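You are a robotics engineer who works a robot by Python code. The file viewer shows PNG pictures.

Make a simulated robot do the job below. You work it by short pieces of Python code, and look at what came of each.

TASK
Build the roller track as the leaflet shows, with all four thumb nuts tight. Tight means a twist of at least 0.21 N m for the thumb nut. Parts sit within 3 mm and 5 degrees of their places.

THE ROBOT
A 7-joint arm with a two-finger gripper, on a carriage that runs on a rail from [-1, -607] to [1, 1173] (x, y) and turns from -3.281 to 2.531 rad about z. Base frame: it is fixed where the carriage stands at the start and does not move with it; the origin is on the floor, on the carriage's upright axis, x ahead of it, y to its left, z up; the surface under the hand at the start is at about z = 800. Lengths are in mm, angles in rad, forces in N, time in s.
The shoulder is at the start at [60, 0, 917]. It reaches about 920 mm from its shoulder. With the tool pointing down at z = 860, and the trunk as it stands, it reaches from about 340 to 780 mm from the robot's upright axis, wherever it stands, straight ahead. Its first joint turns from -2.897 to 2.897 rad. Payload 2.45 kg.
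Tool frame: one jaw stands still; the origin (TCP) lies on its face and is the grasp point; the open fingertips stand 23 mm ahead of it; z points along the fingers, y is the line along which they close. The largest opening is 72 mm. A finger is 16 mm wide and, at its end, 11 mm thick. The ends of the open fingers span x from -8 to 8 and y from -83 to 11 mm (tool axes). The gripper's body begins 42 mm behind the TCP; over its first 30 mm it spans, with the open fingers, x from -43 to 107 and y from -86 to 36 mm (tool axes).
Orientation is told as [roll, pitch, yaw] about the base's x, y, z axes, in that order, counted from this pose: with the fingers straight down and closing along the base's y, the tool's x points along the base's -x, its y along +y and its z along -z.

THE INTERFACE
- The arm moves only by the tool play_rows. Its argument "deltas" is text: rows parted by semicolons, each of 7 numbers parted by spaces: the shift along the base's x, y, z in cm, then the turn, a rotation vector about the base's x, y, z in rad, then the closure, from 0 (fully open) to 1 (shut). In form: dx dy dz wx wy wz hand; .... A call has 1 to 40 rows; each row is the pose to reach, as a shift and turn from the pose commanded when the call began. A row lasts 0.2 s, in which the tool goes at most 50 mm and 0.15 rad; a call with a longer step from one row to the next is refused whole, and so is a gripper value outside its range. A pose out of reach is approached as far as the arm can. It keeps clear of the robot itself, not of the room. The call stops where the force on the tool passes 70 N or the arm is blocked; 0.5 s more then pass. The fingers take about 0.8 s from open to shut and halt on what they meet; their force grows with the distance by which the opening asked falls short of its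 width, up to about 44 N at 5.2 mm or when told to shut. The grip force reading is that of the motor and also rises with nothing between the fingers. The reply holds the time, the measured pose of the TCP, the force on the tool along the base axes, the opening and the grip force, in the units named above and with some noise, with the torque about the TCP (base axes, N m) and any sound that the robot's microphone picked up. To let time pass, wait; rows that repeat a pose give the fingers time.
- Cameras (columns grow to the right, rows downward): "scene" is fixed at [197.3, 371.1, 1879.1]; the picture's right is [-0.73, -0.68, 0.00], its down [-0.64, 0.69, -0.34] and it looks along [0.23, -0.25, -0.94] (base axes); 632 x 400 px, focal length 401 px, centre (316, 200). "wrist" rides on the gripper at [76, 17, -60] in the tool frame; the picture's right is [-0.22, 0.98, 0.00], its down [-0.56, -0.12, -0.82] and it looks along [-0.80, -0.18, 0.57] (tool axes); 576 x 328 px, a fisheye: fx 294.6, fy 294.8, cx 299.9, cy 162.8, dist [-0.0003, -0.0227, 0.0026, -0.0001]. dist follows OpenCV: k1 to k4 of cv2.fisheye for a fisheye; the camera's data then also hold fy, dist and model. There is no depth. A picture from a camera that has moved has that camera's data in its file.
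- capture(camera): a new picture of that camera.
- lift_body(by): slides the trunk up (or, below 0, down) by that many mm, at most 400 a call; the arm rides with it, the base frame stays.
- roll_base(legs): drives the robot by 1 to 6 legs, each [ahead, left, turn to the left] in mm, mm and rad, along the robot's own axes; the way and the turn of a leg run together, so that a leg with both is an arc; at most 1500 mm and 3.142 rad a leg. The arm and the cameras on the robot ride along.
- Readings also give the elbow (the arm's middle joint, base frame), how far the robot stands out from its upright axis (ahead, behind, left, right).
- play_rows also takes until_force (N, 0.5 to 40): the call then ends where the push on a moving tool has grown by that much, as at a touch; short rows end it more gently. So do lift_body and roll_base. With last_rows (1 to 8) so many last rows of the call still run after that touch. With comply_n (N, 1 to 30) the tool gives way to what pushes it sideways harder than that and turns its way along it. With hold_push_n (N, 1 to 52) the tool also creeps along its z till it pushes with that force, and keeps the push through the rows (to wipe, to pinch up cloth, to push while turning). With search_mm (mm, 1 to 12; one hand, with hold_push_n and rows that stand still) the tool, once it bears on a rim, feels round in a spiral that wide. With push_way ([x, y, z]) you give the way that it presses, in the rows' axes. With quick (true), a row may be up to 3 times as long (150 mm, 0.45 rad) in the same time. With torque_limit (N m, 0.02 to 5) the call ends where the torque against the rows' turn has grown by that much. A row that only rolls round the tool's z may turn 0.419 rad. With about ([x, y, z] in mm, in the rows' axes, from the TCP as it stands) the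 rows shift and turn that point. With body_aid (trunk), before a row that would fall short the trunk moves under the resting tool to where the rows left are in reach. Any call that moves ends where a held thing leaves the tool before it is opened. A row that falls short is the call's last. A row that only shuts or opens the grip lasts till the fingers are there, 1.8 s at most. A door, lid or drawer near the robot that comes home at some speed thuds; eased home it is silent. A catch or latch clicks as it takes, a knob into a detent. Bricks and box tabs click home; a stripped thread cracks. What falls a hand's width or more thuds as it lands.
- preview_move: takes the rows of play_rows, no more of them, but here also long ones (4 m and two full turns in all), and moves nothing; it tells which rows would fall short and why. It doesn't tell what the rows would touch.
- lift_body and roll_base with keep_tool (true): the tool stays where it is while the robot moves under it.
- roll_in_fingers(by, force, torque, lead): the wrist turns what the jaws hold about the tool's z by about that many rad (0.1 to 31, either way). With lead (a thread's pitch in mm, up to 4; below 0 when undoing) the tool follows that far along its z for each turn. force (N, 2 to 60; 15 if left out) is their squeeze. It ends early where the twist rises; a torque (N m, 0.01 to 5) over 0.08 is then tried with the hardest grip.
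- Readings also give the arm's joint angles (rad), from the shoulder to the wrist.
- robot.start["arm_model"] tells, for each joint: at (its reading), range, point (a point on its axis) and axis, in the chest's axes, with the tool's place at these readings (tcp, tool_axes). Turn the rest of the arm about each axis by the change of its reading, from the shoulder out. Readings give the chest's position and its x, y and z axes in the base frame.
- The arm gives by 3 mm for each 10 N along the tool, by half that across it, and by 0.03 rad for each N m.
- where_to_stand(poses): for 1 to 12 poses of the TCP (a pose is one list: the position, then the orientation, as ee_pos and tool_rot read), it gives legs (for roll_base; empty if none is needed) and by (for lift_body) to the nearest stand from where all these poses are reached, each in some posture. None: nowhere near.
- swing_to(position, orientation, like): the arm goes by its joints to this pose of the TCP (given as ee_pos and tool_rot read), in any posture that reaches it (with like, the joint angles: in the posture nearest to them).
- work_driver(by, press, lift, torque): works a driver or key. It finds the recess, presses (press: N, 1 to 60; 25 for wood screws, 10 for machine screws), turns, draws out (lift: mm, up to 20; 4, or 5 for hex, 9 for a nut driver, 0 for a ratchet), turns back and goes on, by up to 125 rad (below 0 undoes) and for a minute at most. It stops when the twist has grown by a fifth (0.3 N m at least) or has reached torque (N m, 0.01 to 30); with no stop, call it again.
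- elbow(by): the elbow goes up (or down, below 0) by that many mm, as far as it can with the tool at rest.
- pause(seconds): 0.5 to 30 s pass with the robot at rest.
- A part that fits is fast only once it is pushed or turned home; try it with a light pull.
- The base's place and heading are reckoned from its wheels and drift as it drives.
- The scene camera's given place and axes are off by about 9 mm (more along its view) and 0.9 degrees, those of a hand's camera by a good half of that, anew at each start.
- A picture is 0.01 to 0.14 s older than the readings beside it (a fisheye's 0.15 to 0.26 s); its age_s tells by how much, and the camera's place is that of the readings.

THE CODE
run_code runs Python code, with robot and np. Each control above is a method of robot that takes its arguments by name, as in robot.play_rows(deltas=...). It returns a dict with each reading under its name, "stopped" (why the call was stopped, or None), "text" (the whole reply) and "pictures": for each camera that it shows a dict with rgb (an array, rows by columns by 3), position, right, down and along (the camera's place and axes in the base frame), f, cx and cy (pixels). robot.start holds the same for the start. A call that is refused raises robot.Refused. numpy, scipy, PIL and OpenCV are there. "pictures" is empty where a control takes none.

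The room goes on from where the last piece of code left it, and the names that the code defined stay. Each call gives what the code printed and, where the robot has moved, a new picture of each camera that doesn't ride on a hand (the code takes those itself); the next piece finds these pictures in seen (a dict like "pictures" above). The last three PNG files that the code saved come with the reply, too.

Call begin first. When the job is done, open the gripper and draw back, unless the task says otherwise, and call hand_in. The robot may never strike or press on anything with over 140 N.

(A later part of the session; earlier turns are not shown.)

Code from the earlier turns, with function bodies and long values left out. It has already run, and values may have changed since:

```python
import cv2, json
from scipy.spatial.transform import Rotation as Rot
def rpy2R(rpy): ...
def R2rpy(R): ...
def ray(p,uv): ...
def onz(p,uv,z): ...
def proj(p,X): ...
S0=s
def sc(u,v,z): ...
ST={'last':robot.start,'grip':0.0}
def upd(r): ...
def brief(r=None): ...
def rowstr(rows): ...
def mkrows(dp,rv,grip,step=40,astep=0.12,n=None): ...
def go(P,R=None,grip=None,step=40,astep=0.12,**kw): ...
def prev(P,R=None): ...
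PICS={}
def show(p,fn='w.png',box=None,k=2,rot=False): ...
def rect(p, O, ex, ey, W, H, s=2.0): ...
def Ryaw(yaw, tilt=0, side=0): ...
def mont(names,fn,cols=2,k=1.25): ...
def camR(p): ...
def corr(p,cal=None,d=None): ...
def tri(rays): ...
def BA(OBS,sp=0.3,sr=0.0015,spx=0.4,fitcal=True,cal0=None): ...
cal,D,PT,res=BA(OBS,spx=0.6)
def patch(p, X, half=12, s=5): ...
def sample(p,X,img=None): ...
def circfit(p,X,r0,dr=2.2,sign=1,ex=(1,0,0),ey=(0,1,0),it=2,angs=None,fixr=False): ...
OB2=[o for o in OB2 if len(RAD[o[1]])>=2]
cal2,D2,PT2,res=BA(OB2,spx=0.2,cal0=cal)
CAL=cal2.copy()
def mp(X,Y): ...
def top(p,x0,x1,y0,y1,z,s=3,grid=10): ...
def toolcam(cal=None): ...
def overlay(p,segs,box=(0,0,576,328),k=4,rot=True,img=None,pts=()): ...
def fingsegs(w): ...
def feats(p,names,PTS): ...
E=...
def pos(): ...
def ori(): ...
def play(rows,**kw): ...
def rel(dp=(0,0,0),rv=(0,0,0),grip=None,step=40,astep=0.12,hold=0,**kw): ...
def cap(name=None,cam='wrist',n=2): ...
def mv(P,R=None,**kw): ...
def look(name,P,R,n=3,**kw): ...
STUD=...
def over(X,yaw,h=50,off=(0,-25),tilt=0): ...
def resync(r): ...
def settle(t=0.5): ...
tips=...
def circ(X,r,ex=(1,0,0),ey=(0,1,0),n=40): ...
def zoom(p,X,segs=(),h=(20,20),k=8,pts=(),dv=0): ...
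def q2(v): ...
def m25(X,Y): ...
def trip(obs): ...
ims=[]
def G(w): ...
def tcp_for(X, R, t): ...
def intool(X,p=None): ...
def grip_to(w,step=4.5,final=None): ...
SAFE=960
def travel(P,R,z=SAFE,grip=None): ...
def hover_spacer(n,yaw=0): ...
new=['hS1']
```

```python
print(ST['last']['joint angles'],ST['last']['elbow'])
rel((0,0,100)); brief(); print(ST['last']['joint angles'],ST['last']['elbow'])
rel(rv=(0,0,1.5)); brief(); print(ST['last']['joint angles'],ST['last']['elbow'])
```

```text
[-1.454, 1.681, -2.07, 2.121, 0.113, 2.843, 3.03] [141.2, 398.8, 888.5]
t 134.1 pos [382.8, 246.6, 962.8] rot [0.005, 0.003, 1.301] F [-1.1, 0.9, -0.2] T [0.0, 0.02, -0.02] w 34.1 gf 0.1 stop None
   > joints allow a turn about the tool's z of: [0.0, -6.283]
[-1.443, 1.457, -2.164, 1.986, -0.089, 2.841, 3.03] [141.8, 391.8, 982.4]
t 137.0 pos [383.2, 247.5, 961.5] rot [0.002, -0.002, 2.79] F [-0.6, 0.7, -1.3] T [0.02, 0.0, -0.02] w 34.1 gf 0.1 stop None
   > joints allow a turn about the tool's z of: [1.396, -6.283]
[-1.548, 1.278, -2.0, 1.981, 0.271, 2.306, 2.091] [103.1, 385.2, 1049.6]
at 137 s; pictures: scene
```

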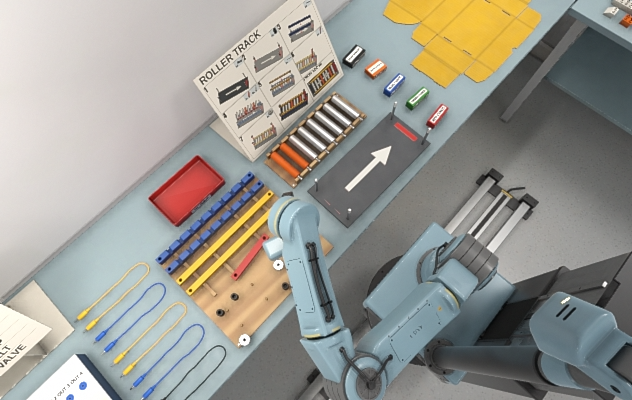

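```python
rel(rv=(0,0,1.5)); print(ST['last']['joint angles'],ST['last']['elbow'])
r=robot.elbow(by=250); resync(r); brief(); print(r['joint angles'],r['elbow'])
def go(P,R=None,grip=None,step=40,astep=0.12,**kw):
    if R is None: R=ori()
    R=np.array(R,float)
    if R.shape==(3,): R=rpy2R(R)
    y0=R2rpy(ori())[2]; y1=R2rpy(R)[2]
    if abs(y1-y0)>2.6:
        Rm=rpy2R((R2rpy(ori())+R2rpy(R))/2); r=go((pos()+np.array(P))/2,Rm,grip,step,astep,**kw)
        if r['stopped'] or 'out of reach' in r['text']: return r
    dp=np.array(P,float)-pos(); rv=Rot.from_matrix(R@ori().T).as_rotvec()
    return rel(dp,rv,grip,step,astep,**kw)
settle(); mv([393,256,960],Ryaw(0)); print(ST['last']['joint angles'],ST['last']['elbow'])
```

```text
[-1.662, 0.958, -1.742, 1.988, 0.4, 1.759, 1.098] [68.9, 332.3, 1156.8]
t 142.6 pos [383.6, 247.4, 963.4] rot [0.006, -0.001, -1.994] F [-0.1, -0.2, 0.4] T [0.03, -0.02, -0.04] w 34.1 gf 0.1 stop None
   > out of reach, approached as far as the arm can: row 1
[-1.251, 0.271, -0.714, 1.988, -0.094, 1.121, 2.122] [127.1, 124.1, 1302.4]
[-0.897, 0.258, -0.286, 1.948, -0.216, 1.112, 0.264] [154.8, 105.2, 1300.6]
at 147 s; pictures: scene
```

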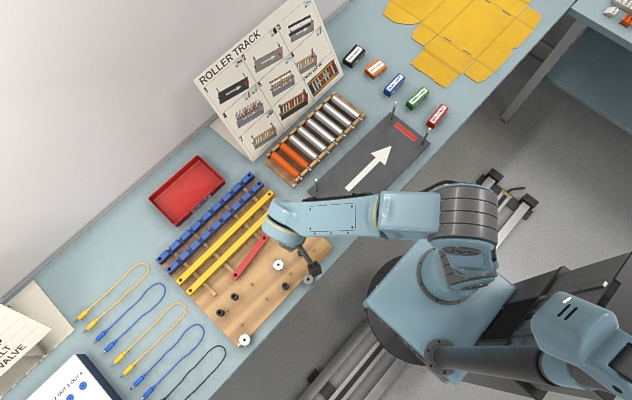

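```python
settle(); R=Ryaw(0); mv(tcp_for(PT2['S1'],R,(0,-14,36)),R); settle()
for i,yaw in ((3,0.9),(4,1.7)):
    R=Ryaw(yaw); look('k%d'%i,tcp_for(PT2['S1'],R,(0,-14,33)),R); new.append('k%d'%i)
for i,(yaw,t) in enumerate([(1.2,(0,-20,65)),(0.0,(0,-20,65)),(-1.4,(0,-20,65)),(-1.4,(-30,-16,33)),(0,(-30,-16,33)),(0,(20,-16,33))]):
    R=Ryaw(yaw); look('m%d'%i,tcp_for(PT2['S1'],R,t),R); new.append('m%d'%i)
def autofeat(v,q,PTS,maxmm=1.3):
    out=[]
    w=PICS[v]['w']; tq=toolcam()
    mask=np.zeros((328,576),np.uint8)
    for y0,y1 in ((0,16),(-w-18,-w)):
        pts=np.array([(x,y,z) for x in (-9,9) for y in (y0,y1) for z in np.linspace(-42,23,8)],float)
        cv2.fillConvexPoly(mask,cv2.convexHull(proj(tq,pts).astype(np.int32)),1)
    mask[245:,:]=1
    for n,X in PTS.items():
        d=X-q['position']; dist=np.linalg.norm(d)
        if dist/295/(-d[2]/dist)>maxmm: continue
        uv=proj(q,circ(X,6.5))
        if uv[:,0].min()<1 or uv[:,0].max()>574 or uv[:,1].min()<1 or uv[:,1].max()>326: continue
        if mask[uv[:,1].astype(int),uv[:,0].astype(int)].any(): continue
        Xc,r_,e=circfit(q,X,4.3,it=3)
        if e<0.3 and np.linalg.norm(Xc-X)<3.5: out.append((v,n,proj(q,Xc)))
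    return out
OB3=list(OB2)
for v in new:
    o=autofeat(v,corr(PICS[v]),PT2); print(v,[x[1] for x in o]); OB3+=o
cal3,D3,PT3,res=BA(OB3,sp=0.5,sr=0.0013,spx=0.15,cal0=CAL)
for k in D3: print(k,D3[k][:3],D3[k][3:]*1000,len(res[k]),np.abs(res[k]).max().round(2))
for k in PT3: print(k,PT3[k],PT3[k]-PT2[k])
print(toolcam(cal3)['position'])
```

```text
hS1 ['N2', 'S1']
k0 ['N1', 'Ra', 'S1']
k1 ['N1', 'S1', 'Y2a']
k2 ['S1', 'S2']
k3 ['S1', 'S2']
k4 ['N1', 'N2', 'S1']
m0 ['N1', 'S1', 'S2']
m1 ['N1', 'N2', 'Ra', 'S1']
m2 ['N1', 'S1']
m3 ['N1', 'Ra']
m4 ['N2', 'S2']
m5 ['N1', 'N2', 'Ra', 'S1']
rms px 0.06082352749287466
cal [ 6.1  -1.33 -4.73] [-4.43  1.68  8.73] sd [0.19 0.41 0.43] [0.71 1.04 1.16]
b0 [ 0.6  -0.62  0.46] [-0.05 -1.57  0.77] 8 0.24
b1 [-0.86  0.24 -0.41] [0.1  1.41 0.11] 7 0.11
b2 [-0.19 -0.87  0.14] [-1.42  0.38 -1.75] 6 0.15
c0 [-0.14  0.18 -0.28] [0.09 0.31 0.  ] 5 0.13
c1 [0.31 0.07 0.13] [ 0.76  0.05 -0.27] 4 0.14
c10 [0.63 0.04 0.43] [-0.52 -0.21  0.26] 7 0.21
c2 [-0.03  0.71  0.15] [ 1.35 -0.16  0.4 ] 6 0.11
c3 [ 0.63 -0.43 -0.43] [-0.13 -0.58  0.4 ] 5 0.1
c4 [-0.11  0.18  0.08] [ 0.17 -0.09  0.94] 3 0.07
c5 [ 0.31 -0.43  0.09] [-2.   -0.35  0.55] 7 0.15
c6 [ 0.46 -0.07 -0.21] [ 0.26 -0.13 -0.14] 10 0.15
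c7 [-0.64 -0.23 -0.45] [-0.31  1.34  0.43] 5 0.16
c8 [ 0.04 -0.41  0.19] [-0.56 -0.17 -0.9 ] 8 0.1
c9 [-1.14  0.65 -0.46] [0.24 0.96 0.43] 6 0.08
hS1 [ 0.35 -0.09  1.11] [ 0.27 -0.85 -0.34] 2 0.06
k0 [-0.39  0.2   0.54] [-0.66 -0.37 -0.24] 3 0.16
k1 [-0.18  0.25  0.25] [-0.05 -0.06 -0.43] 3 0.03
k2 [-0.09  0.16  0.02] [-0.07  0.02 -0.28] 2 0.02
k3 [0.17 0.2  0.67] [ 0.37 -0.37  0.22] 2 0.02
k4 [ 0.05 -0.17 -0.62] [-0.28  0.93 -0.1 ] 3 0.08
m0 [-0.37  0.35 -0.59] [ 0.05  0.6  -0.27] 3 0.07
m1 [ 0.1  -0.3   0.14] [-0.05 -0.55 -0.09] 4 0.05
m2 [ 0.09  0.12 -0.26] [0.3  0.01 0.13] 2 0.02
m3 [ 0.03  0.06 -0.08] [ 0.35 -0.1  -0.18] 2 0.04
m4 [ 0.24  0.07 -0.15] [ 0.03 -0.07  0.27] 2 0.05
m5 [-0.25 -0.02 -0.17] [-0.29 -1.45 -0.01] 4 0.2
B2a [613.4  180.7  839.28] [ 0.27 -0.32  0.08]
B2b [613.56 510.   841.23] [ 0.69  0.94 -0.52]
N1 [463.9  223.83 822.26] [ 0.14 -0.3  -0.1 ]
N2 [414.34 307.5  822.3 ] [-0.03 -0.14 -0.02]
N4 [343.57 501.15 822.53] [-0.29  0.26 -0.09]
Ra [494.06 281.18 825.04] [ 0.15 -0.19 -0.03]
Rb [477.98 404.42 825.12] [0.03 0.1  0.02]
S1 [393.46 242.11 829.41] [ 0.04 -0.33  0.05]
S2 [361.07 335.43 829.46] [-0.16 -0.12  0.05]
S3 [440.11 445.07 829.45] [-0.05  0.17  0.02]
S4 [437.73 497.8  829.47] [-0.08  0.26  0.05]
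Y1a [573.29 180.94 829.09] [ 0.25 -0.34  0.07]
Y1b [574.37 511.11 830.03] [0.14 0.38 0.05]
Y2a [533.17 181.13 829.1 ] [ 0.23 -0.35  0.05]
Y2b [534.85 512.13 828.75] [-0.04  0.19  0.27]
[ 79.59  23.89 -61.51]
at 168 s; pictures: scene
```

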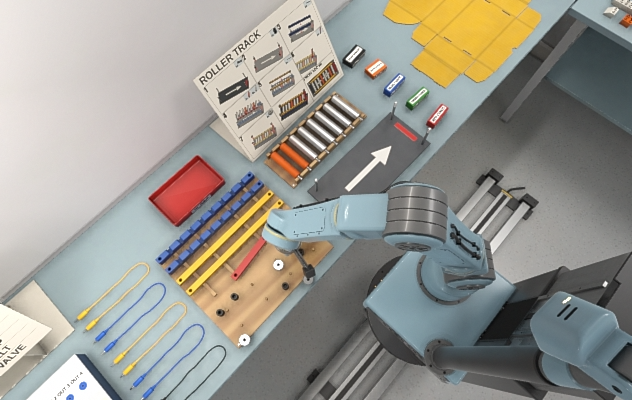

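```python
CAL=cal3.copy(); PT2=PT3; D2=D3
for n,o in tips.items():
    X,e=trip([(v,mp(*uv)) for v,uv in o.items()]); print(n,X,e); STUD[n]=X
def toolpic(p):
    q=toolcam(); q['rgb']=p['rgb']; return q
def pick_spacer(n,yaw=0):
    R=Ryaw(yaw); X=PT2[n]
    mv(tcp_for(X,R,(0,-10.2,31)),R,grip=G(30)); settle()
    r=go(tcp_for(X,R,(0,-10.2,10.5)),R,step=8,until_force=4); brief()
    assert not r['stopped']
    settle(); zt=intool(X)[2]
    grip_to(12); grip_to(0,12); brief()
    rel((0,0,30),step=10); settle(); brief()
    p=cap('g'+n,n=3); q=toolpic(p)
    Xc,r_,e=circfit(q,[0,-p['w']/2,zt],4.5,it=3,angs=np.linspace(np.pi*0.85,np.pi*2.15,40)); print('in tool',Xc,r_,e)
    show(zoom(q,Xc,[circ(Xc,4.5),circ(Xc,8.5),circ(Xc+[0,0,22],8.5)],(60,55),7,dv=-10),'a.png',k=1)
    return Xc
H=pick_spacer('S1')
```

```text
A [488.01  77.66 887.1 ] [0.2, 0.5, 0.5]
C [ 479.67 -251.42  898.14] [0.4, 0.6, 0.7]
D [ 356.09 -248.13  897.87] [0.2, 0.4, 0.3]
B [364.67  81.44 887.91] [0.7, 0.8, 0.1]
t 170.1 pos [393.0, 253.5, 839.9] rot [-0.002, 0.006, 0.002] F [-0.6, 0.1, -0.6] T [0.04, 0.0, -0.02] w 30.0 gf 0.0 stop None
   > joints allow a turn about the tool's z of: [4.887, -4.189]
t 173.2 pos [393.0, 253.7, 840.1] rot [0.003, 0.002, 0.002] F [-0.8, 0.4, -0.3] T [0.0, -0.01, -0.02] w 16.5 gf 43.7 stop None
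   > mean force: [-0.09, -0.02, 0.11]
   > joints allow a turn about the tool's z of: [4.887, -4.189]
t 174.8 pos [392.4, 253.7, 870.7] rot [0.003, 0.002, 0.002] F [0.3, -0.2, -0.5] T [0.03, -0.03, 0.02] w 16.5 gf 43.7 stop None
   > mean force: [0.05, -0.55, -0.24]
in tool [-0.92 -8.62 10.51] 4.521187149957609 0.12147084462688856
at 175 s; pictures: scene, a.png
```

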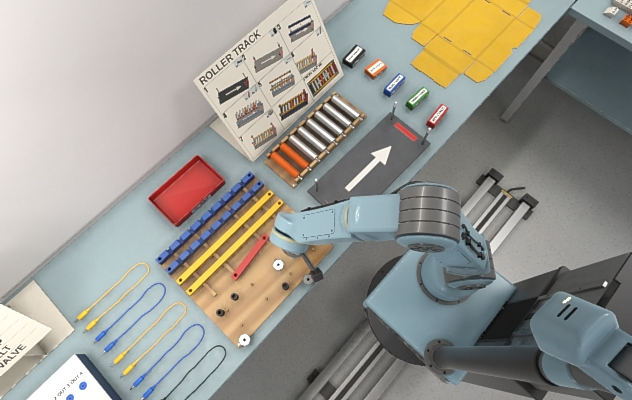

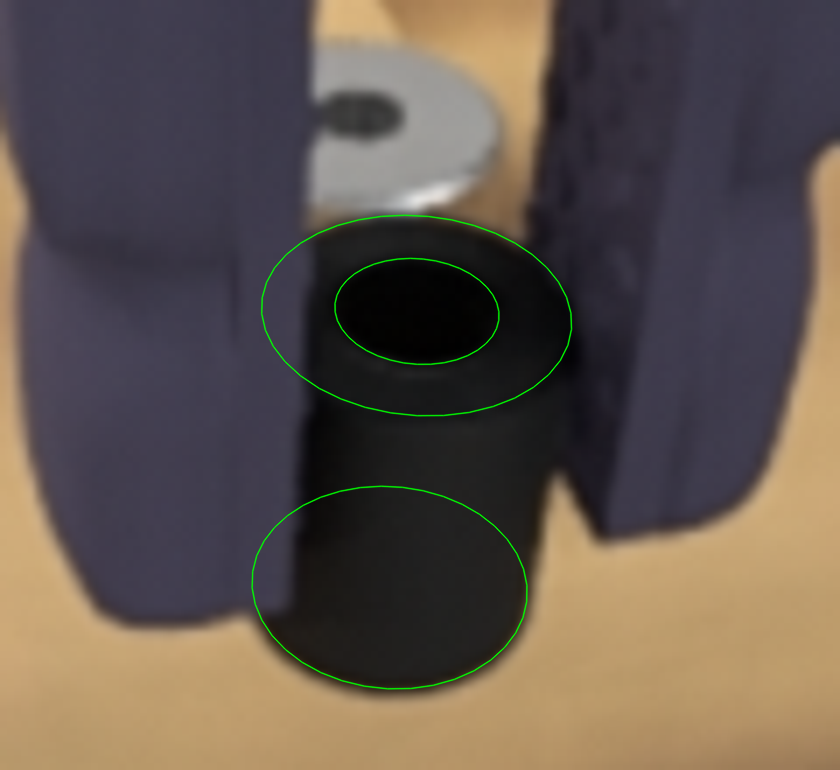

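```python
def hover_stud(s,H,L,gap=13,yaw=0,z=SAFE):
    R=Ryaw(yaw); X=STUD[s]
    travel(tcp_for(X,R,H+[0,0,L+gap]),R,z=z); settle()
    return view_stud(s,H,L)
def view_stud(s,H,L):
    X=STUD[s]; p=cap('o'+s,n=3); q=corr(p)
    Xc,r_,e=circfit(q,X,3.0,dr=1.3,sign=-1,it=3)
    print('tip fit',Xc-X,r_,e,'in tool',intool(Xc),'H',H)
    Hb=pos()+E['R']@H
    show(zoom(q,X,[circ(Xc,3.0),(circ([Hb[0],Hb[1],X[2]],4.5),(255,0,0)),(circ(Hb,4.5),(255,0,0))],(60,60),7,dv=20),'a.png',k=1)
    return Xc
Xc=hover_stud('A',H,22)
```

```text
tip fit [-0.98  0.75  0.  ] 3.9262719778325414 0.3605714185855693 in tool [ 0.22 -7.91 46.03] H [-0.92 -8.62 10.51]
at 179 s; pictures: scene, a.png
```

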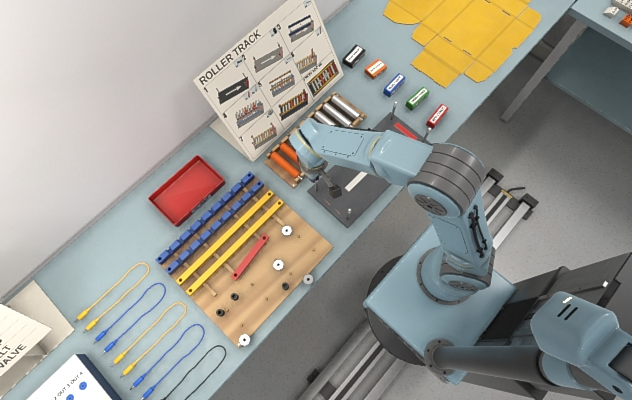

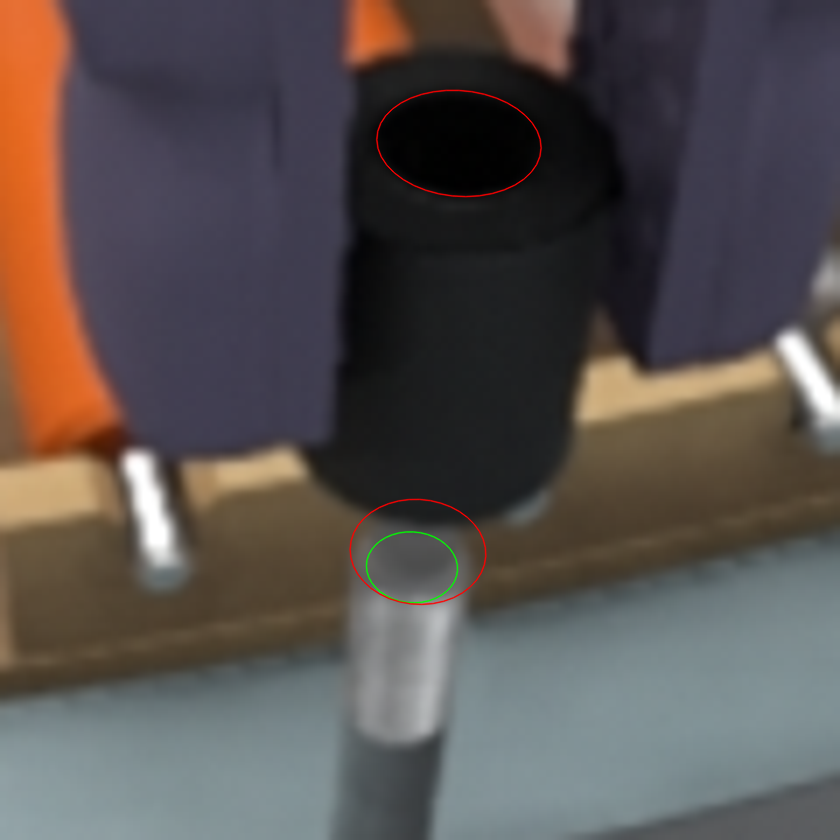

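```python
rel((0,0.3,-8)); r=rel((0,0,-14),step=3,until_force=5); brief()
if not r['stopped']:
    r=rel((0,0,-45),step=6,until_force=6); brief()
settle(); brief(); print(intool(STUD['A']))
p=cap(); show(p,'a.png',rot=True)
```

```text
t 180.4 pos [486.3, 87.4, 912.1] rot [0.003, 0.002, 0.002] F [-0.6, 0.2, -0.7] T [0.02, 0.03, 0.0] w 16.5 gf 44.0 stop None
   > joints allow a turn about the tool's z of: [5.236, -3.665]
t 182.6 pos [486.3, 86.9, 866.0] rot [0.002, 0.003, 0.004] F [0.5, -0.1, -0.1] T [0.0, -0.03, 0.0] w 16.5 gf 43.8 stop None
   > joints allow a turn about the tool's z of: [5.236, -3.665]
t 183.1 pos [486.3, 86.9, 866.2] rot [0.002, 0.002, 0.002] F [-0.1, -0.8, -0.8] T [-0.01, -0.01, 0.0] w 16.5 gf 43.7 stop None
   > mean force: [0.33, 0.19, -0.19]
[ -0.78  -8.36 -21.3 ]
at 183 s; pictures: scene, a.png
```

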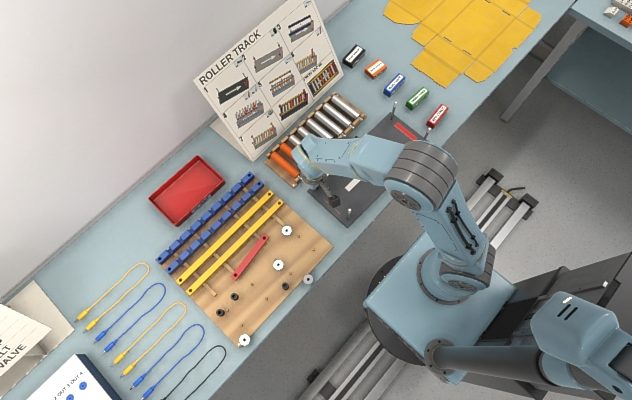

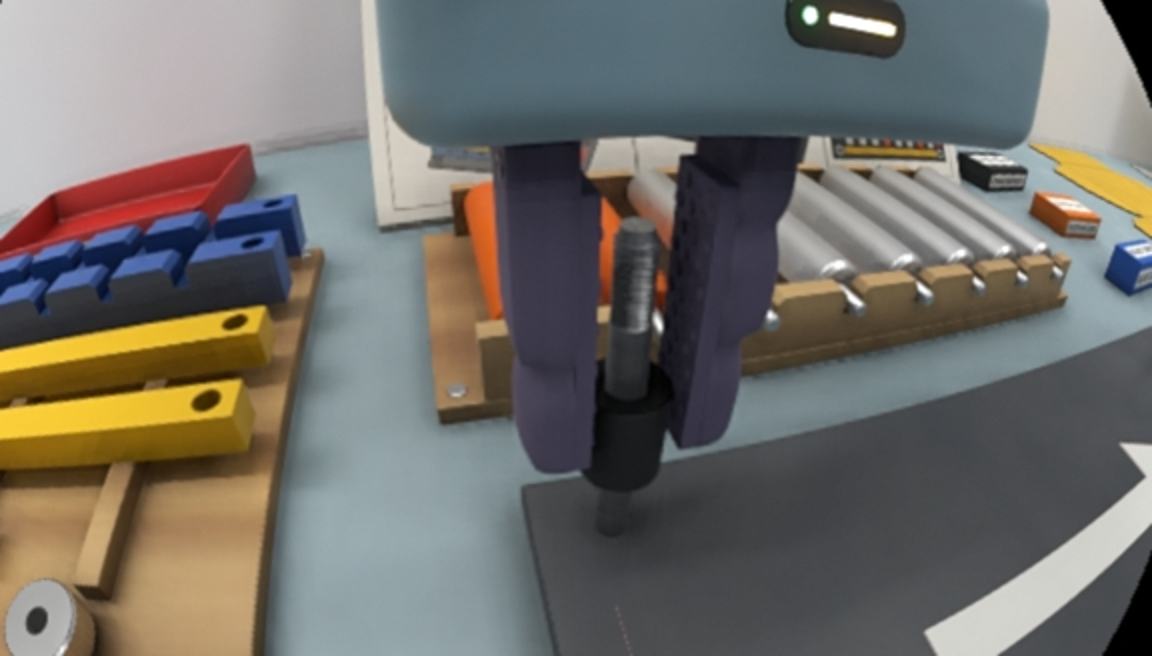

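```python
r=rel((0,0,-17.5),step=4,until_force=4); brief()
grip_to(28,6); brief()
rel(ori()@np.array([0,3,0])); settle(); p=cap('relA'); show(p,'a.png',rot=True)
rel((0,0,80),step=20); brief()
```

```text
t 184.5 pos [487.3, 87.4, 848.8] rot [0.003, 0.002, 0.004] F [1.4, 0.5, 0.0] T [-0.01, -0.02, -0.02] w 16.5 gf 43.6 stop None
   > joints allow a turn about the tool's z of: [5.236, -3.665]
t 186.1 pos [486.4, 85.4, 848.0] rot [0.002, 0.002, 0.004] F [-0.7, 0.4, 0.6] T [0.01, 0.03, -0.02] w 27.4 gf 0.1 stop None
   > mean force: [0.55, -0.04, 0.25]
   > joints allow a turn about the tool's z of: [5.236, -3.665]
t 188.3 pos [487.0, 91.1, 929.6] rot [0.002, 0.0, 0.004] F [-0.3, 0.4, -0.3] T [-0.02, 0.0, 0.03] w 27.4 gf 0.0 stop None
   > joints allow a turn about the tool's z of: [5.236, -3.491]
at 188 s; pictures: scene, a.png
```

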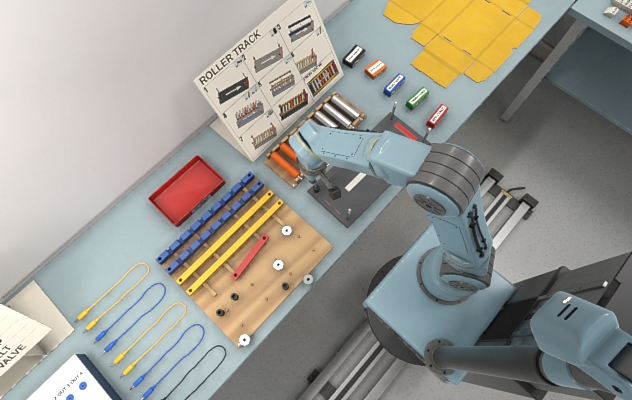

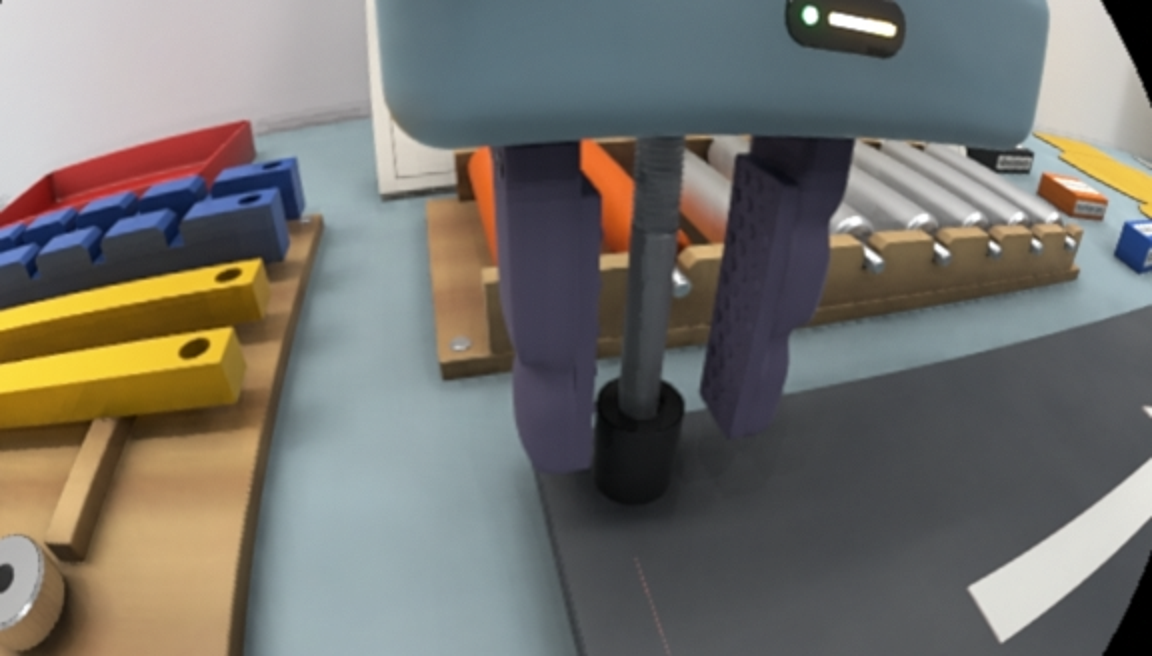

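```python
def to_spacer(n,yaw=0):
    R=Ryaw(yaw); X=PT2[n]
    travel(tcp_for(X,R,(0,-10.2,40)),R,grip=G(30)); settle(); q=corr(cap('h'+n))
    Xc,r_,e=circfit(q,X,4.5,it=3); print(n,'seen',Xc-X,r_,e)
    assert np.linalg.norm(Xc-X)<2.5
to_spacer('S2'); H=pick_spacer('S2')
import shutil; shutil.copy('a.png','b.png')
def view_stud(s,H,L):
    X=STUD[s]; p=cap('o'+s,n=3); q=corr(p)
    Hb=pos()+E['R']@H; Ht=pos()+E['R']@np.array([H[0],H[1],intool(X)[2]])
    print('stud in tool',intool(X),'H',H)
    show(zoom(q,X,[circ(Ht,3.0),(circ(Hb,4.5),(255,0,0))],(45,55),7,dv=20),'a.png',k=1)
hover_stud('B',H,22,gap=15)
```

```text
S2 seen [-0.23 -0.11  0.  ] 4.51306217595516 0.13031552926997836
t 195.8 pos [361.3, 346.8, 840.1] rot [0.001, -0.001, 0.001] F [0.2, -0.6, 0.3] T [-0.01, -0.02, -0.02] w 30.1 gf 0.1 stop None
   > joints allow a turn about the tool's z of: [4.538, -4.363]
t 198.4 pos [361.3, 346.8, 840.2] rot [0.001, -0.001, 0.001] F [0.4, -0.1, 0.3] T [0.04, 0.01, 0.0] w 15.8 gf 40.4 stop None
   > mean force: [-0.09, 0.1, 0.03]
   > joints allow a turn about the tool's z of: [4.538, -4.363]
t 199.9 pos [361.0, 346.1, 870.4] rot [0.001, -0.001, 0.001] F [0.5, -0.1, -0.3] T [0.02, 0.02, 0.01] w 15.8 gf 39.5 stop None
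   > mean force: [0.28, 0.08, -0.22]
in tool [-0.29 -8.66 10.24] 4.4388418543985955 0.15375005543714687
stud in tool [-0.31 -8.86 46.44] H [-0.29 -8.66 10.24]
at 205 s; pictures: scene, b.png, a.png
```

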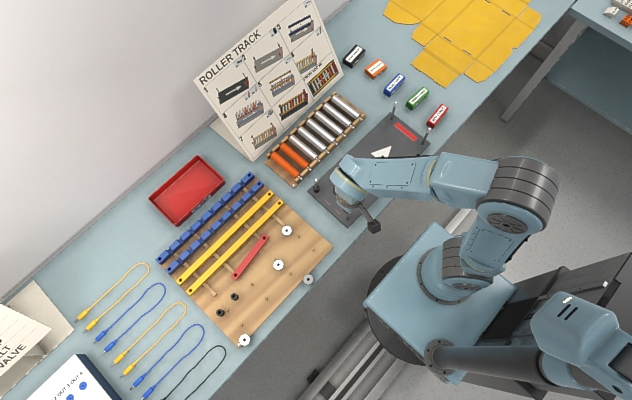

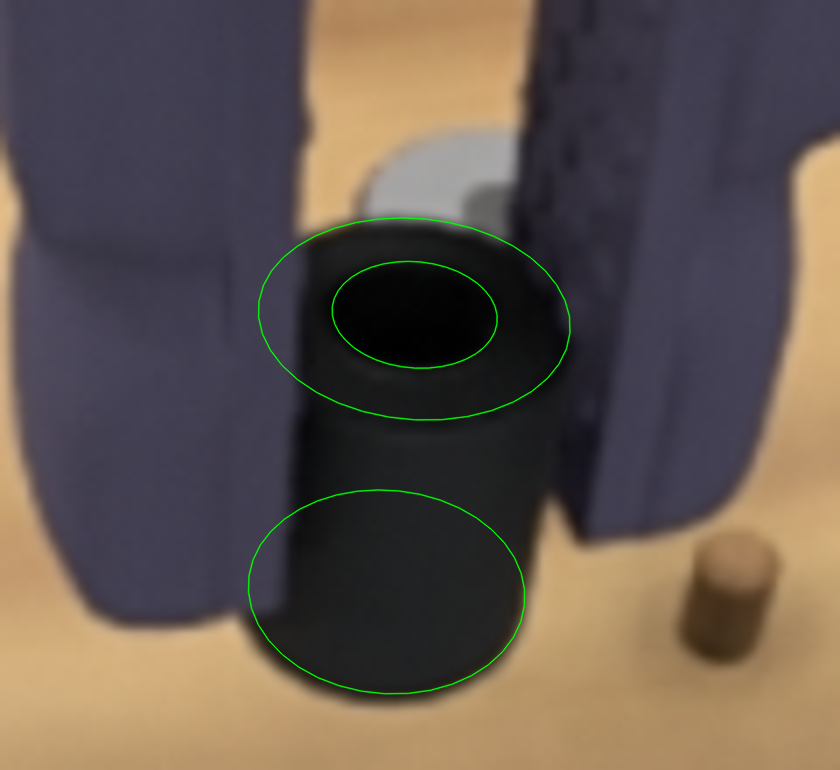

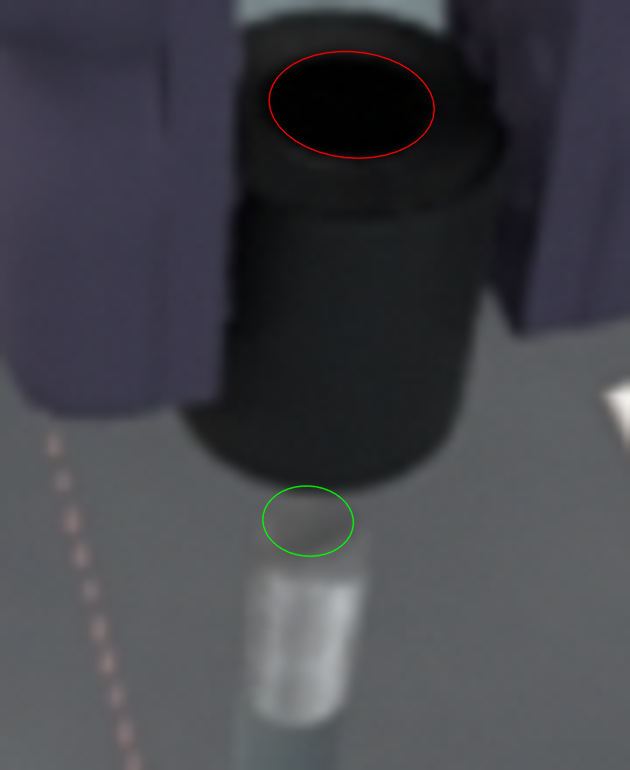

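```python
def put_spacer(s,H):
    X=STUD[s]; gap=intool(X)[2]-H[2]-22
    rel((0,0,-(gap-4))); r=rel((0,0,-12),step=3,until_force=5); brief()
    assert not r['stopped']
    r=rel((0,0,-(intool(X)[2]+39)),step=5,until_force=5); brief()
    assert not r['stopped']
    grip_to(28,6)
    rel(ori()@np.array([0,3,0])); settle(); p=cap('rel'+s); show(p,'c.png',rot=True,box=(150,20,400,260),k=2)
    rel((0,0,80),step=20)
put_spacer('B',H)
to_spacer('S3'); H=pick_spacer('S3'); shutil.copy('a.png','b.png')
hover_stud('C',H,22,gap=15)
```

```text
t 206.8 pos [365.6, 90.7, 919.5] rot [0.001, 0.001, 0.001] F [-0.1, -0.9, 0.6] T [-0.03, 0.02, 0.02] w 15.8 gf 39.3 stop stopped in row 3: the force on the tool changed by as much as was asked; the commanded pose now lies on the row's line, as far along as the tool got
   > joints allow a turn about the tool's z of: [5.585, -2.967]
   > stopped in row 3: the force on the tool changed by as much as was asked; the commanded pose now lies on the row's line, as far along as the tool got
Traceback (most recent call last):
  File "code29", line 11, in <module>
    put_spacer('B',H)
    ~~~~~~~~~~^^^^^^^
  File "code29", line 5, in put_spacer
    assert not r['stopped']
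           ^^^^^^^^^^^^^^^^
AssertionError
at 207 s; pictures: scene
```

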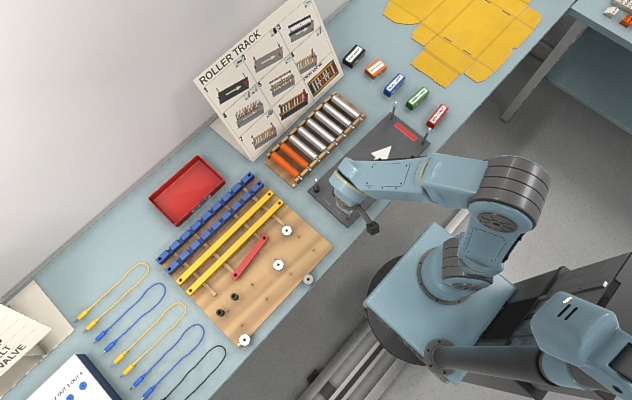

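```python
settle(1); brief(); print(pos())
p=cap(n=3); q=toolpic(p)
segs=[circ(H,4.5),circ(H+[0,0,22],8.5)]+[([H+[0,s*4,22],H+[0,s*4,100]],(255,0,0)) for s in (-1,1)]
show(zoom(q,H+[0,0,22],segs,(50,70),7,dv=-10),'a.png',k=1)
```

```text
t 207.8 pos [365.7, 90.8, 919.6] rot [0.001, -0.001, 0.001] F [-0.5, -0.1, -0.3] T [-0.01, 0.0, -0.01] w 15.8 gf 40.2 stop None
   > mean force: [-0.06, -0.3, 0.33]
[365.9   90.35 919.43]
at 208 s; pictures: scene, a.png
```

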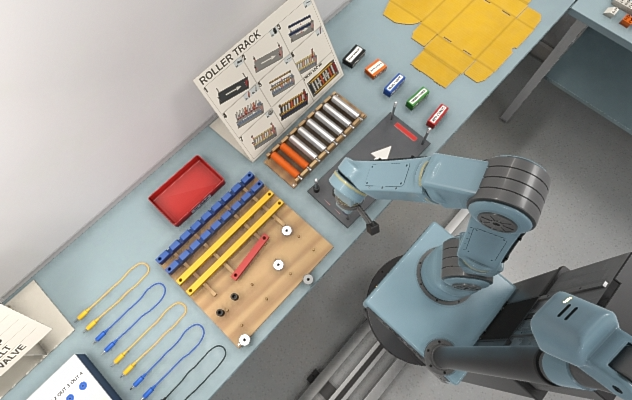

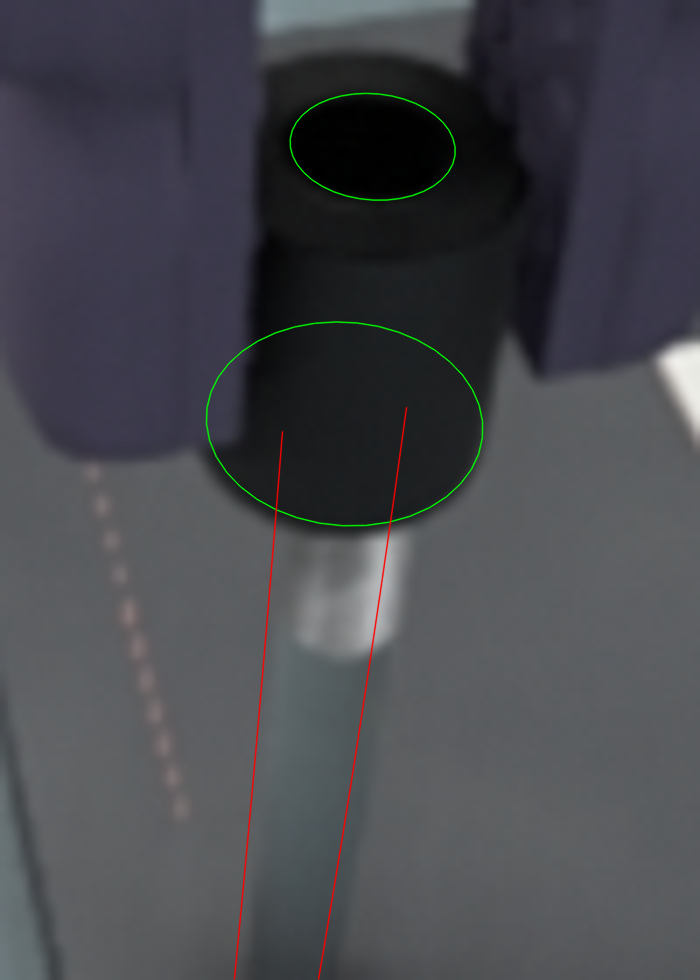

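```python
rel((-1.1,-0.7,2)); settle(); print(pos(),intool(STUD['B']))
p=cap(n=3); q=toolpic(p)
show(zoom(q,H+[0,0,22],segs,(50,70),7,dv=-10),'a.png',k=1)
r=rel((0,0,-10),step=2,until_force=5); brief()
```

```text
[364.79  89.57 921.65] [ 0.16 -8.15 33.73]
t 210.3 pos [363.5, 90.2, 913.1] rot [0.001, -0.001, 0.001] F [-0.3, 0.1, -0.7] T [0.0, 0.01, -0.02] w 15.8 gf 39.9 stop None
   > joints allow a turn about the tool's z of: [5.585, -3.142]
at 210 s; pictures: scene, a.png
```

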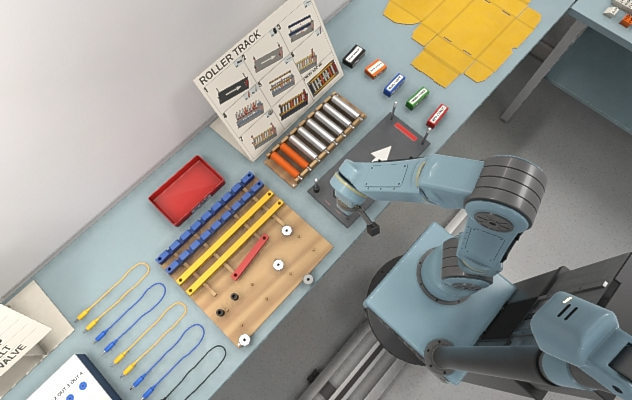

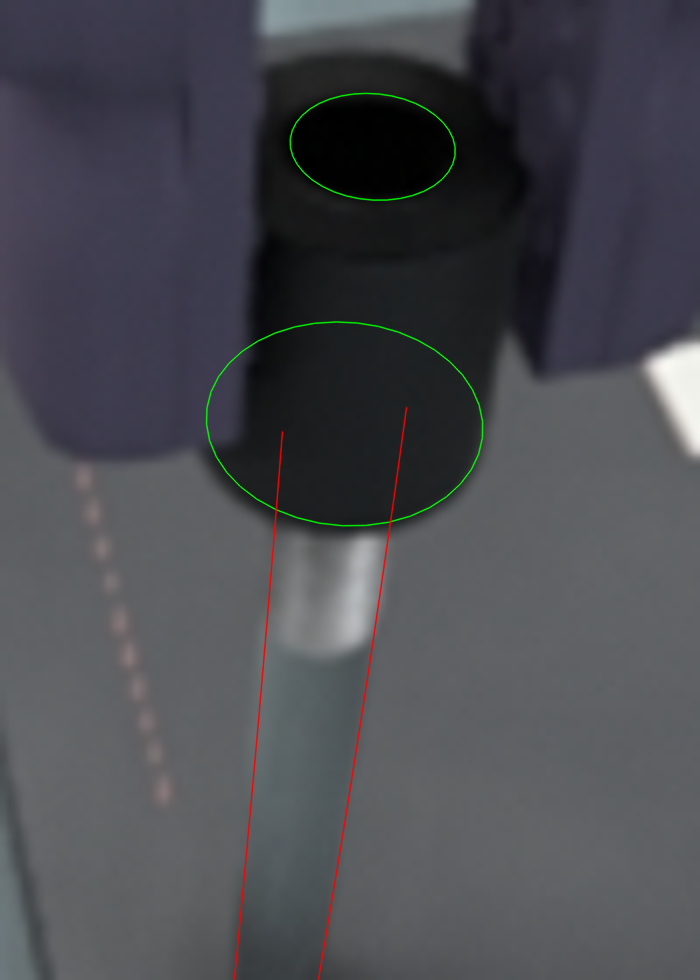

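```python
def finish_spacer(s):
    X=STUD[s]
    r=rel((0,0,-(intool(X)[2]+39)),step=5,until_force=6); brief()
    assert not r['stopped']
    grip_to(28,6)
    rel(ori()@np.array([0,3,0])); settle(); p=cap('rel'+s); show(p,'c.png',rot=True,box=(150,20,400,260),k=2)
    rel((0,0,80),step=20)
finish_spacer('B')
to_spacer('S3'); H=pick_spacer('S3'); shutil.copy('a.png','b.png')
def view_stud(s,H,L):
    X=STUD[s]; p=cap('o'+s,n=3); q=toolpic(p); zt=intool(X)[2]
    print('stud in tool',intool(X),'H',H)
    c=np.array([H[0],H[1],zt]); d=c-q['position']; t=np.cross(d,[0,0,1]); t/=np.linalg.norm(t)
    segs=[circ(H,4.5),circ(H+[0,0,L],8.5),(circ(c+[0,0,18],4),(255,0,0))]+[([c+t*s*4,c+t*s*4+[0,0,60]],(255,0,0)) for s in (-1,1)]
    show(zoom(q,H+[0,0,22],segs,(40,60),8,dv=-5),'a.png',k=1)
hover_stud('C',H,22,gap=3)
```

```text
t 211.6 pos [363.9, 89.5, 901.6] rot [0.001, -0.001, 0.001] F [-0.1, 0.0, 0.0] T [0.0, -0.02, -0.05] w 15.8 gf 40.4 stop stopped in row 4: the force on the tool changed by as much as was asked; the commanded pose now lies on the row's line, as far along as the tool got
   > joints allow a turn about the tool's z of: [5.585, -3.142]
   > stopped in row 4: the force on the tool changed by as much as was asked; the commanded pose now lies on the row's line, as far along as the tool got
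Traceback (most recent call last):
  File "code32", line 9, in <module>
    finish_spacer('B')
    ~~~~~~~~~~~~~^^^^^
  File "code32", line 5, in finish_spacer
    assert not r['stopped']
           ^^^^^^^^^^^^^^^^
AssertionError
at 212 s; pictures: scene
```

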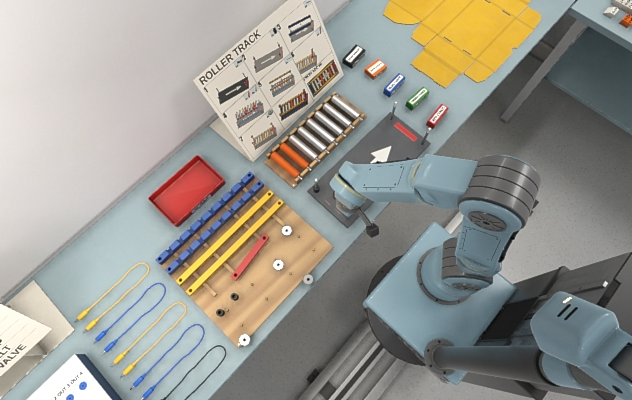

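```python
def view_stud(s,H,L,fn='a.png'):
    X=STUD[s]; p=cap('o'+s,n=3); q=toolpic(p); zt=intool(X)[2]
    print('stud in tool',intool(X),'H',H)
    c=np.array([H[0],H[1],zt]); d=c-q['position']; t=np.cross(d,[0,0,1]); t/=np.linalg.norm(t)
    segs=[circ(H,4.5),circ(H+[0,0,L],8.5),(circ(c+[0,0,18],4),(255,0,0))]+[([c+t*s*4,c+t*s*4+[0,0,60]],(255,0,0)) for s in (-1,1)]
    show(zoom(q,H+[0,0,22],segs,(40,60),8,dv=-5),fn,k=1)
settle(1); brief(); view_stud('B',H,22)
show(PICS['relA'],'b.png',box=(225,70,285,260),k=7,rot=True)
```

```text
t 212.6 pos [363.8, 89.5, 901.6] rot [0.001, -0.001, 0.001] F [-0.1, -0.3, 1.1] T [0.03, 0.03, 0.01] w 15.8 gf 39.8 stop None
   > mean force: [0.18, 0.07, 0.52]
stud in tool [-0.02 -7.46 13.47] H [-0.29 -8.66 10.24]
at 213 s; pictures: scene, a.png, b.png
```

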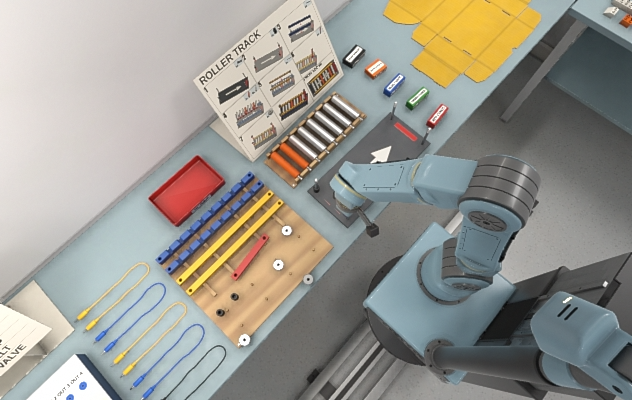

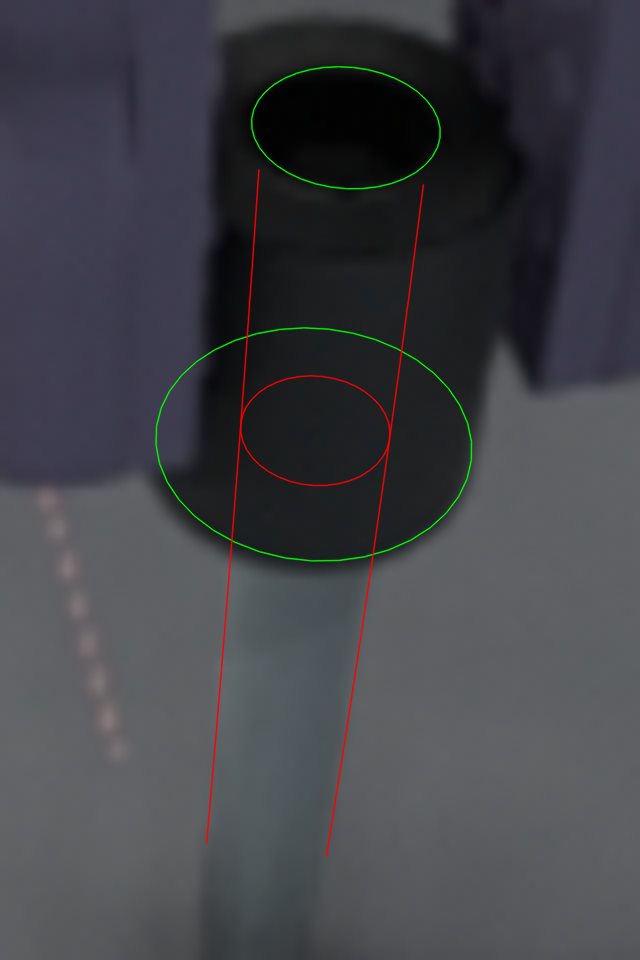

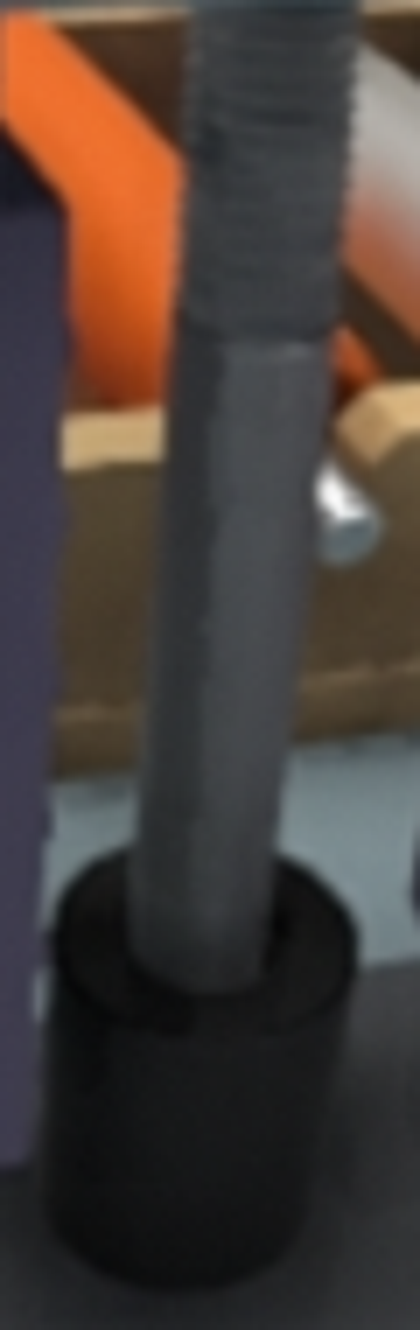

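```python
P0=pos()
r=play([[0]*6+[1]]*3,hold_push_n=4,search_mm=2); brief(); settle(); print(pos()-P0,intool(STUD['B']))
view_stud('B',H,22)
```

```text
t 221.3 pos [362.8, 90.1, 856.7] rot [0.001, -0.001, 0.001] F [-0.1, 0.3, 0.1] T [-0.02, 0.02, -0.04] w 15.8 gf 39.4 stop None
   > mean force: [0.09, -0.01, 0.34]
   > joints allow a turn about the tool's z of: [5.585, -4.014]
   > the tool went since the first touch: [0.4, 0.0, -46.2]
[ -1.01  -0.25 -45.87] [ -1.06  -7.18 -32.4 ]
stud in tool [ -1.06  -7.18 -32.4 ] H [-0.29 -8.66 10.24]
at 222 s; pictures: scene, a.png
```

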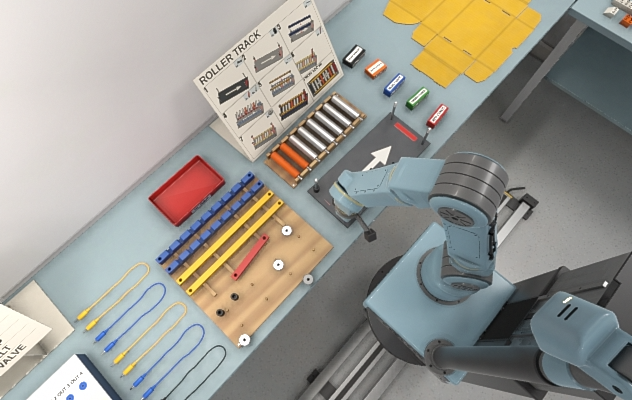

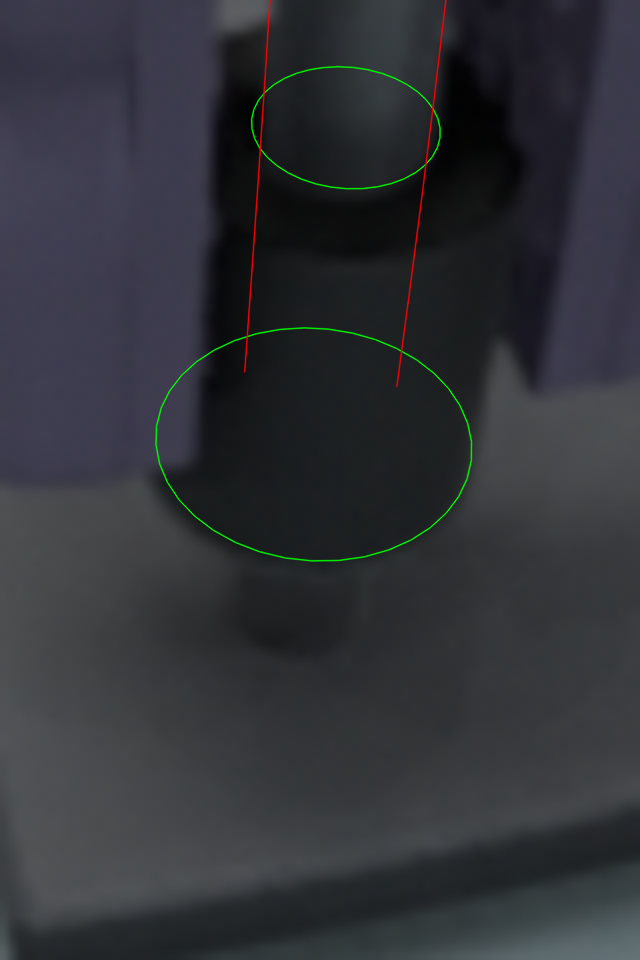

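```python
SC={'0':S0}
finish_spacer('B')
to_spacer('S3'); SC['1']=cap(cam='scene',n=4); H=pick_spacer('S3'); shutil.copy('a.png','b.png')
hover_stud('C',H,22,gap=3)
```

```text
t 222.8 pos [364.7, 90.7, 850.1] rot [0.001, -0.001, 0.001] F [-0.2, -0.7, 0.1] T [0.01, 0.02, -0.01] w 15.8 gf 40.0 stop None
   > joints allow a turn about the tool's z of: [5.585, -4.014]
S3 seen [-0.44 -0.11  0.  ] 4.437368049444616 0.12270095394612866
t 233.1 pos [440.4, 455.2, 840.7] rot [-0.001, -0.001, 0.001] F [0.0, 0.3, 0.5] T [0.0, -0.03, -0.01] w 29.5 gf 0.0 stop None
   > joints allow a turn about the tool's z of: [4.189, -4.014]
t 235.8 pos [440.4, 455.2, 840.4] rot [-0.001, -0.001, 0.001] F [0.2, 0.7, 0.8] T [0.0, -0.01, 0.03] w 16.3 gf 43.5 stop None
   > mean force: [0.07, 0.11, 0.34]
   > joints allow a turn about the tool's z of: [4.189, -4.014]
t 237.3 pos [440.3, 456.8, 870.9] rot [-0.001, -0.001, 0.001] F [-1.0, 1.3, -0.1] T [0.02, 0.05, 0.03] w 16.3 gf 43.8 stop None
   > mean force: [0.07, 0.23, 0.09]
in tool [ 0.11 -8.59 10.36] 4.49589389809561 0.22060935552510597
stud in tool [-1.12 -9.62 35.25] H [ 0.11 -8.59 10.36]
at 244 s; pictures: scene, c.png, b.png, a.png
```

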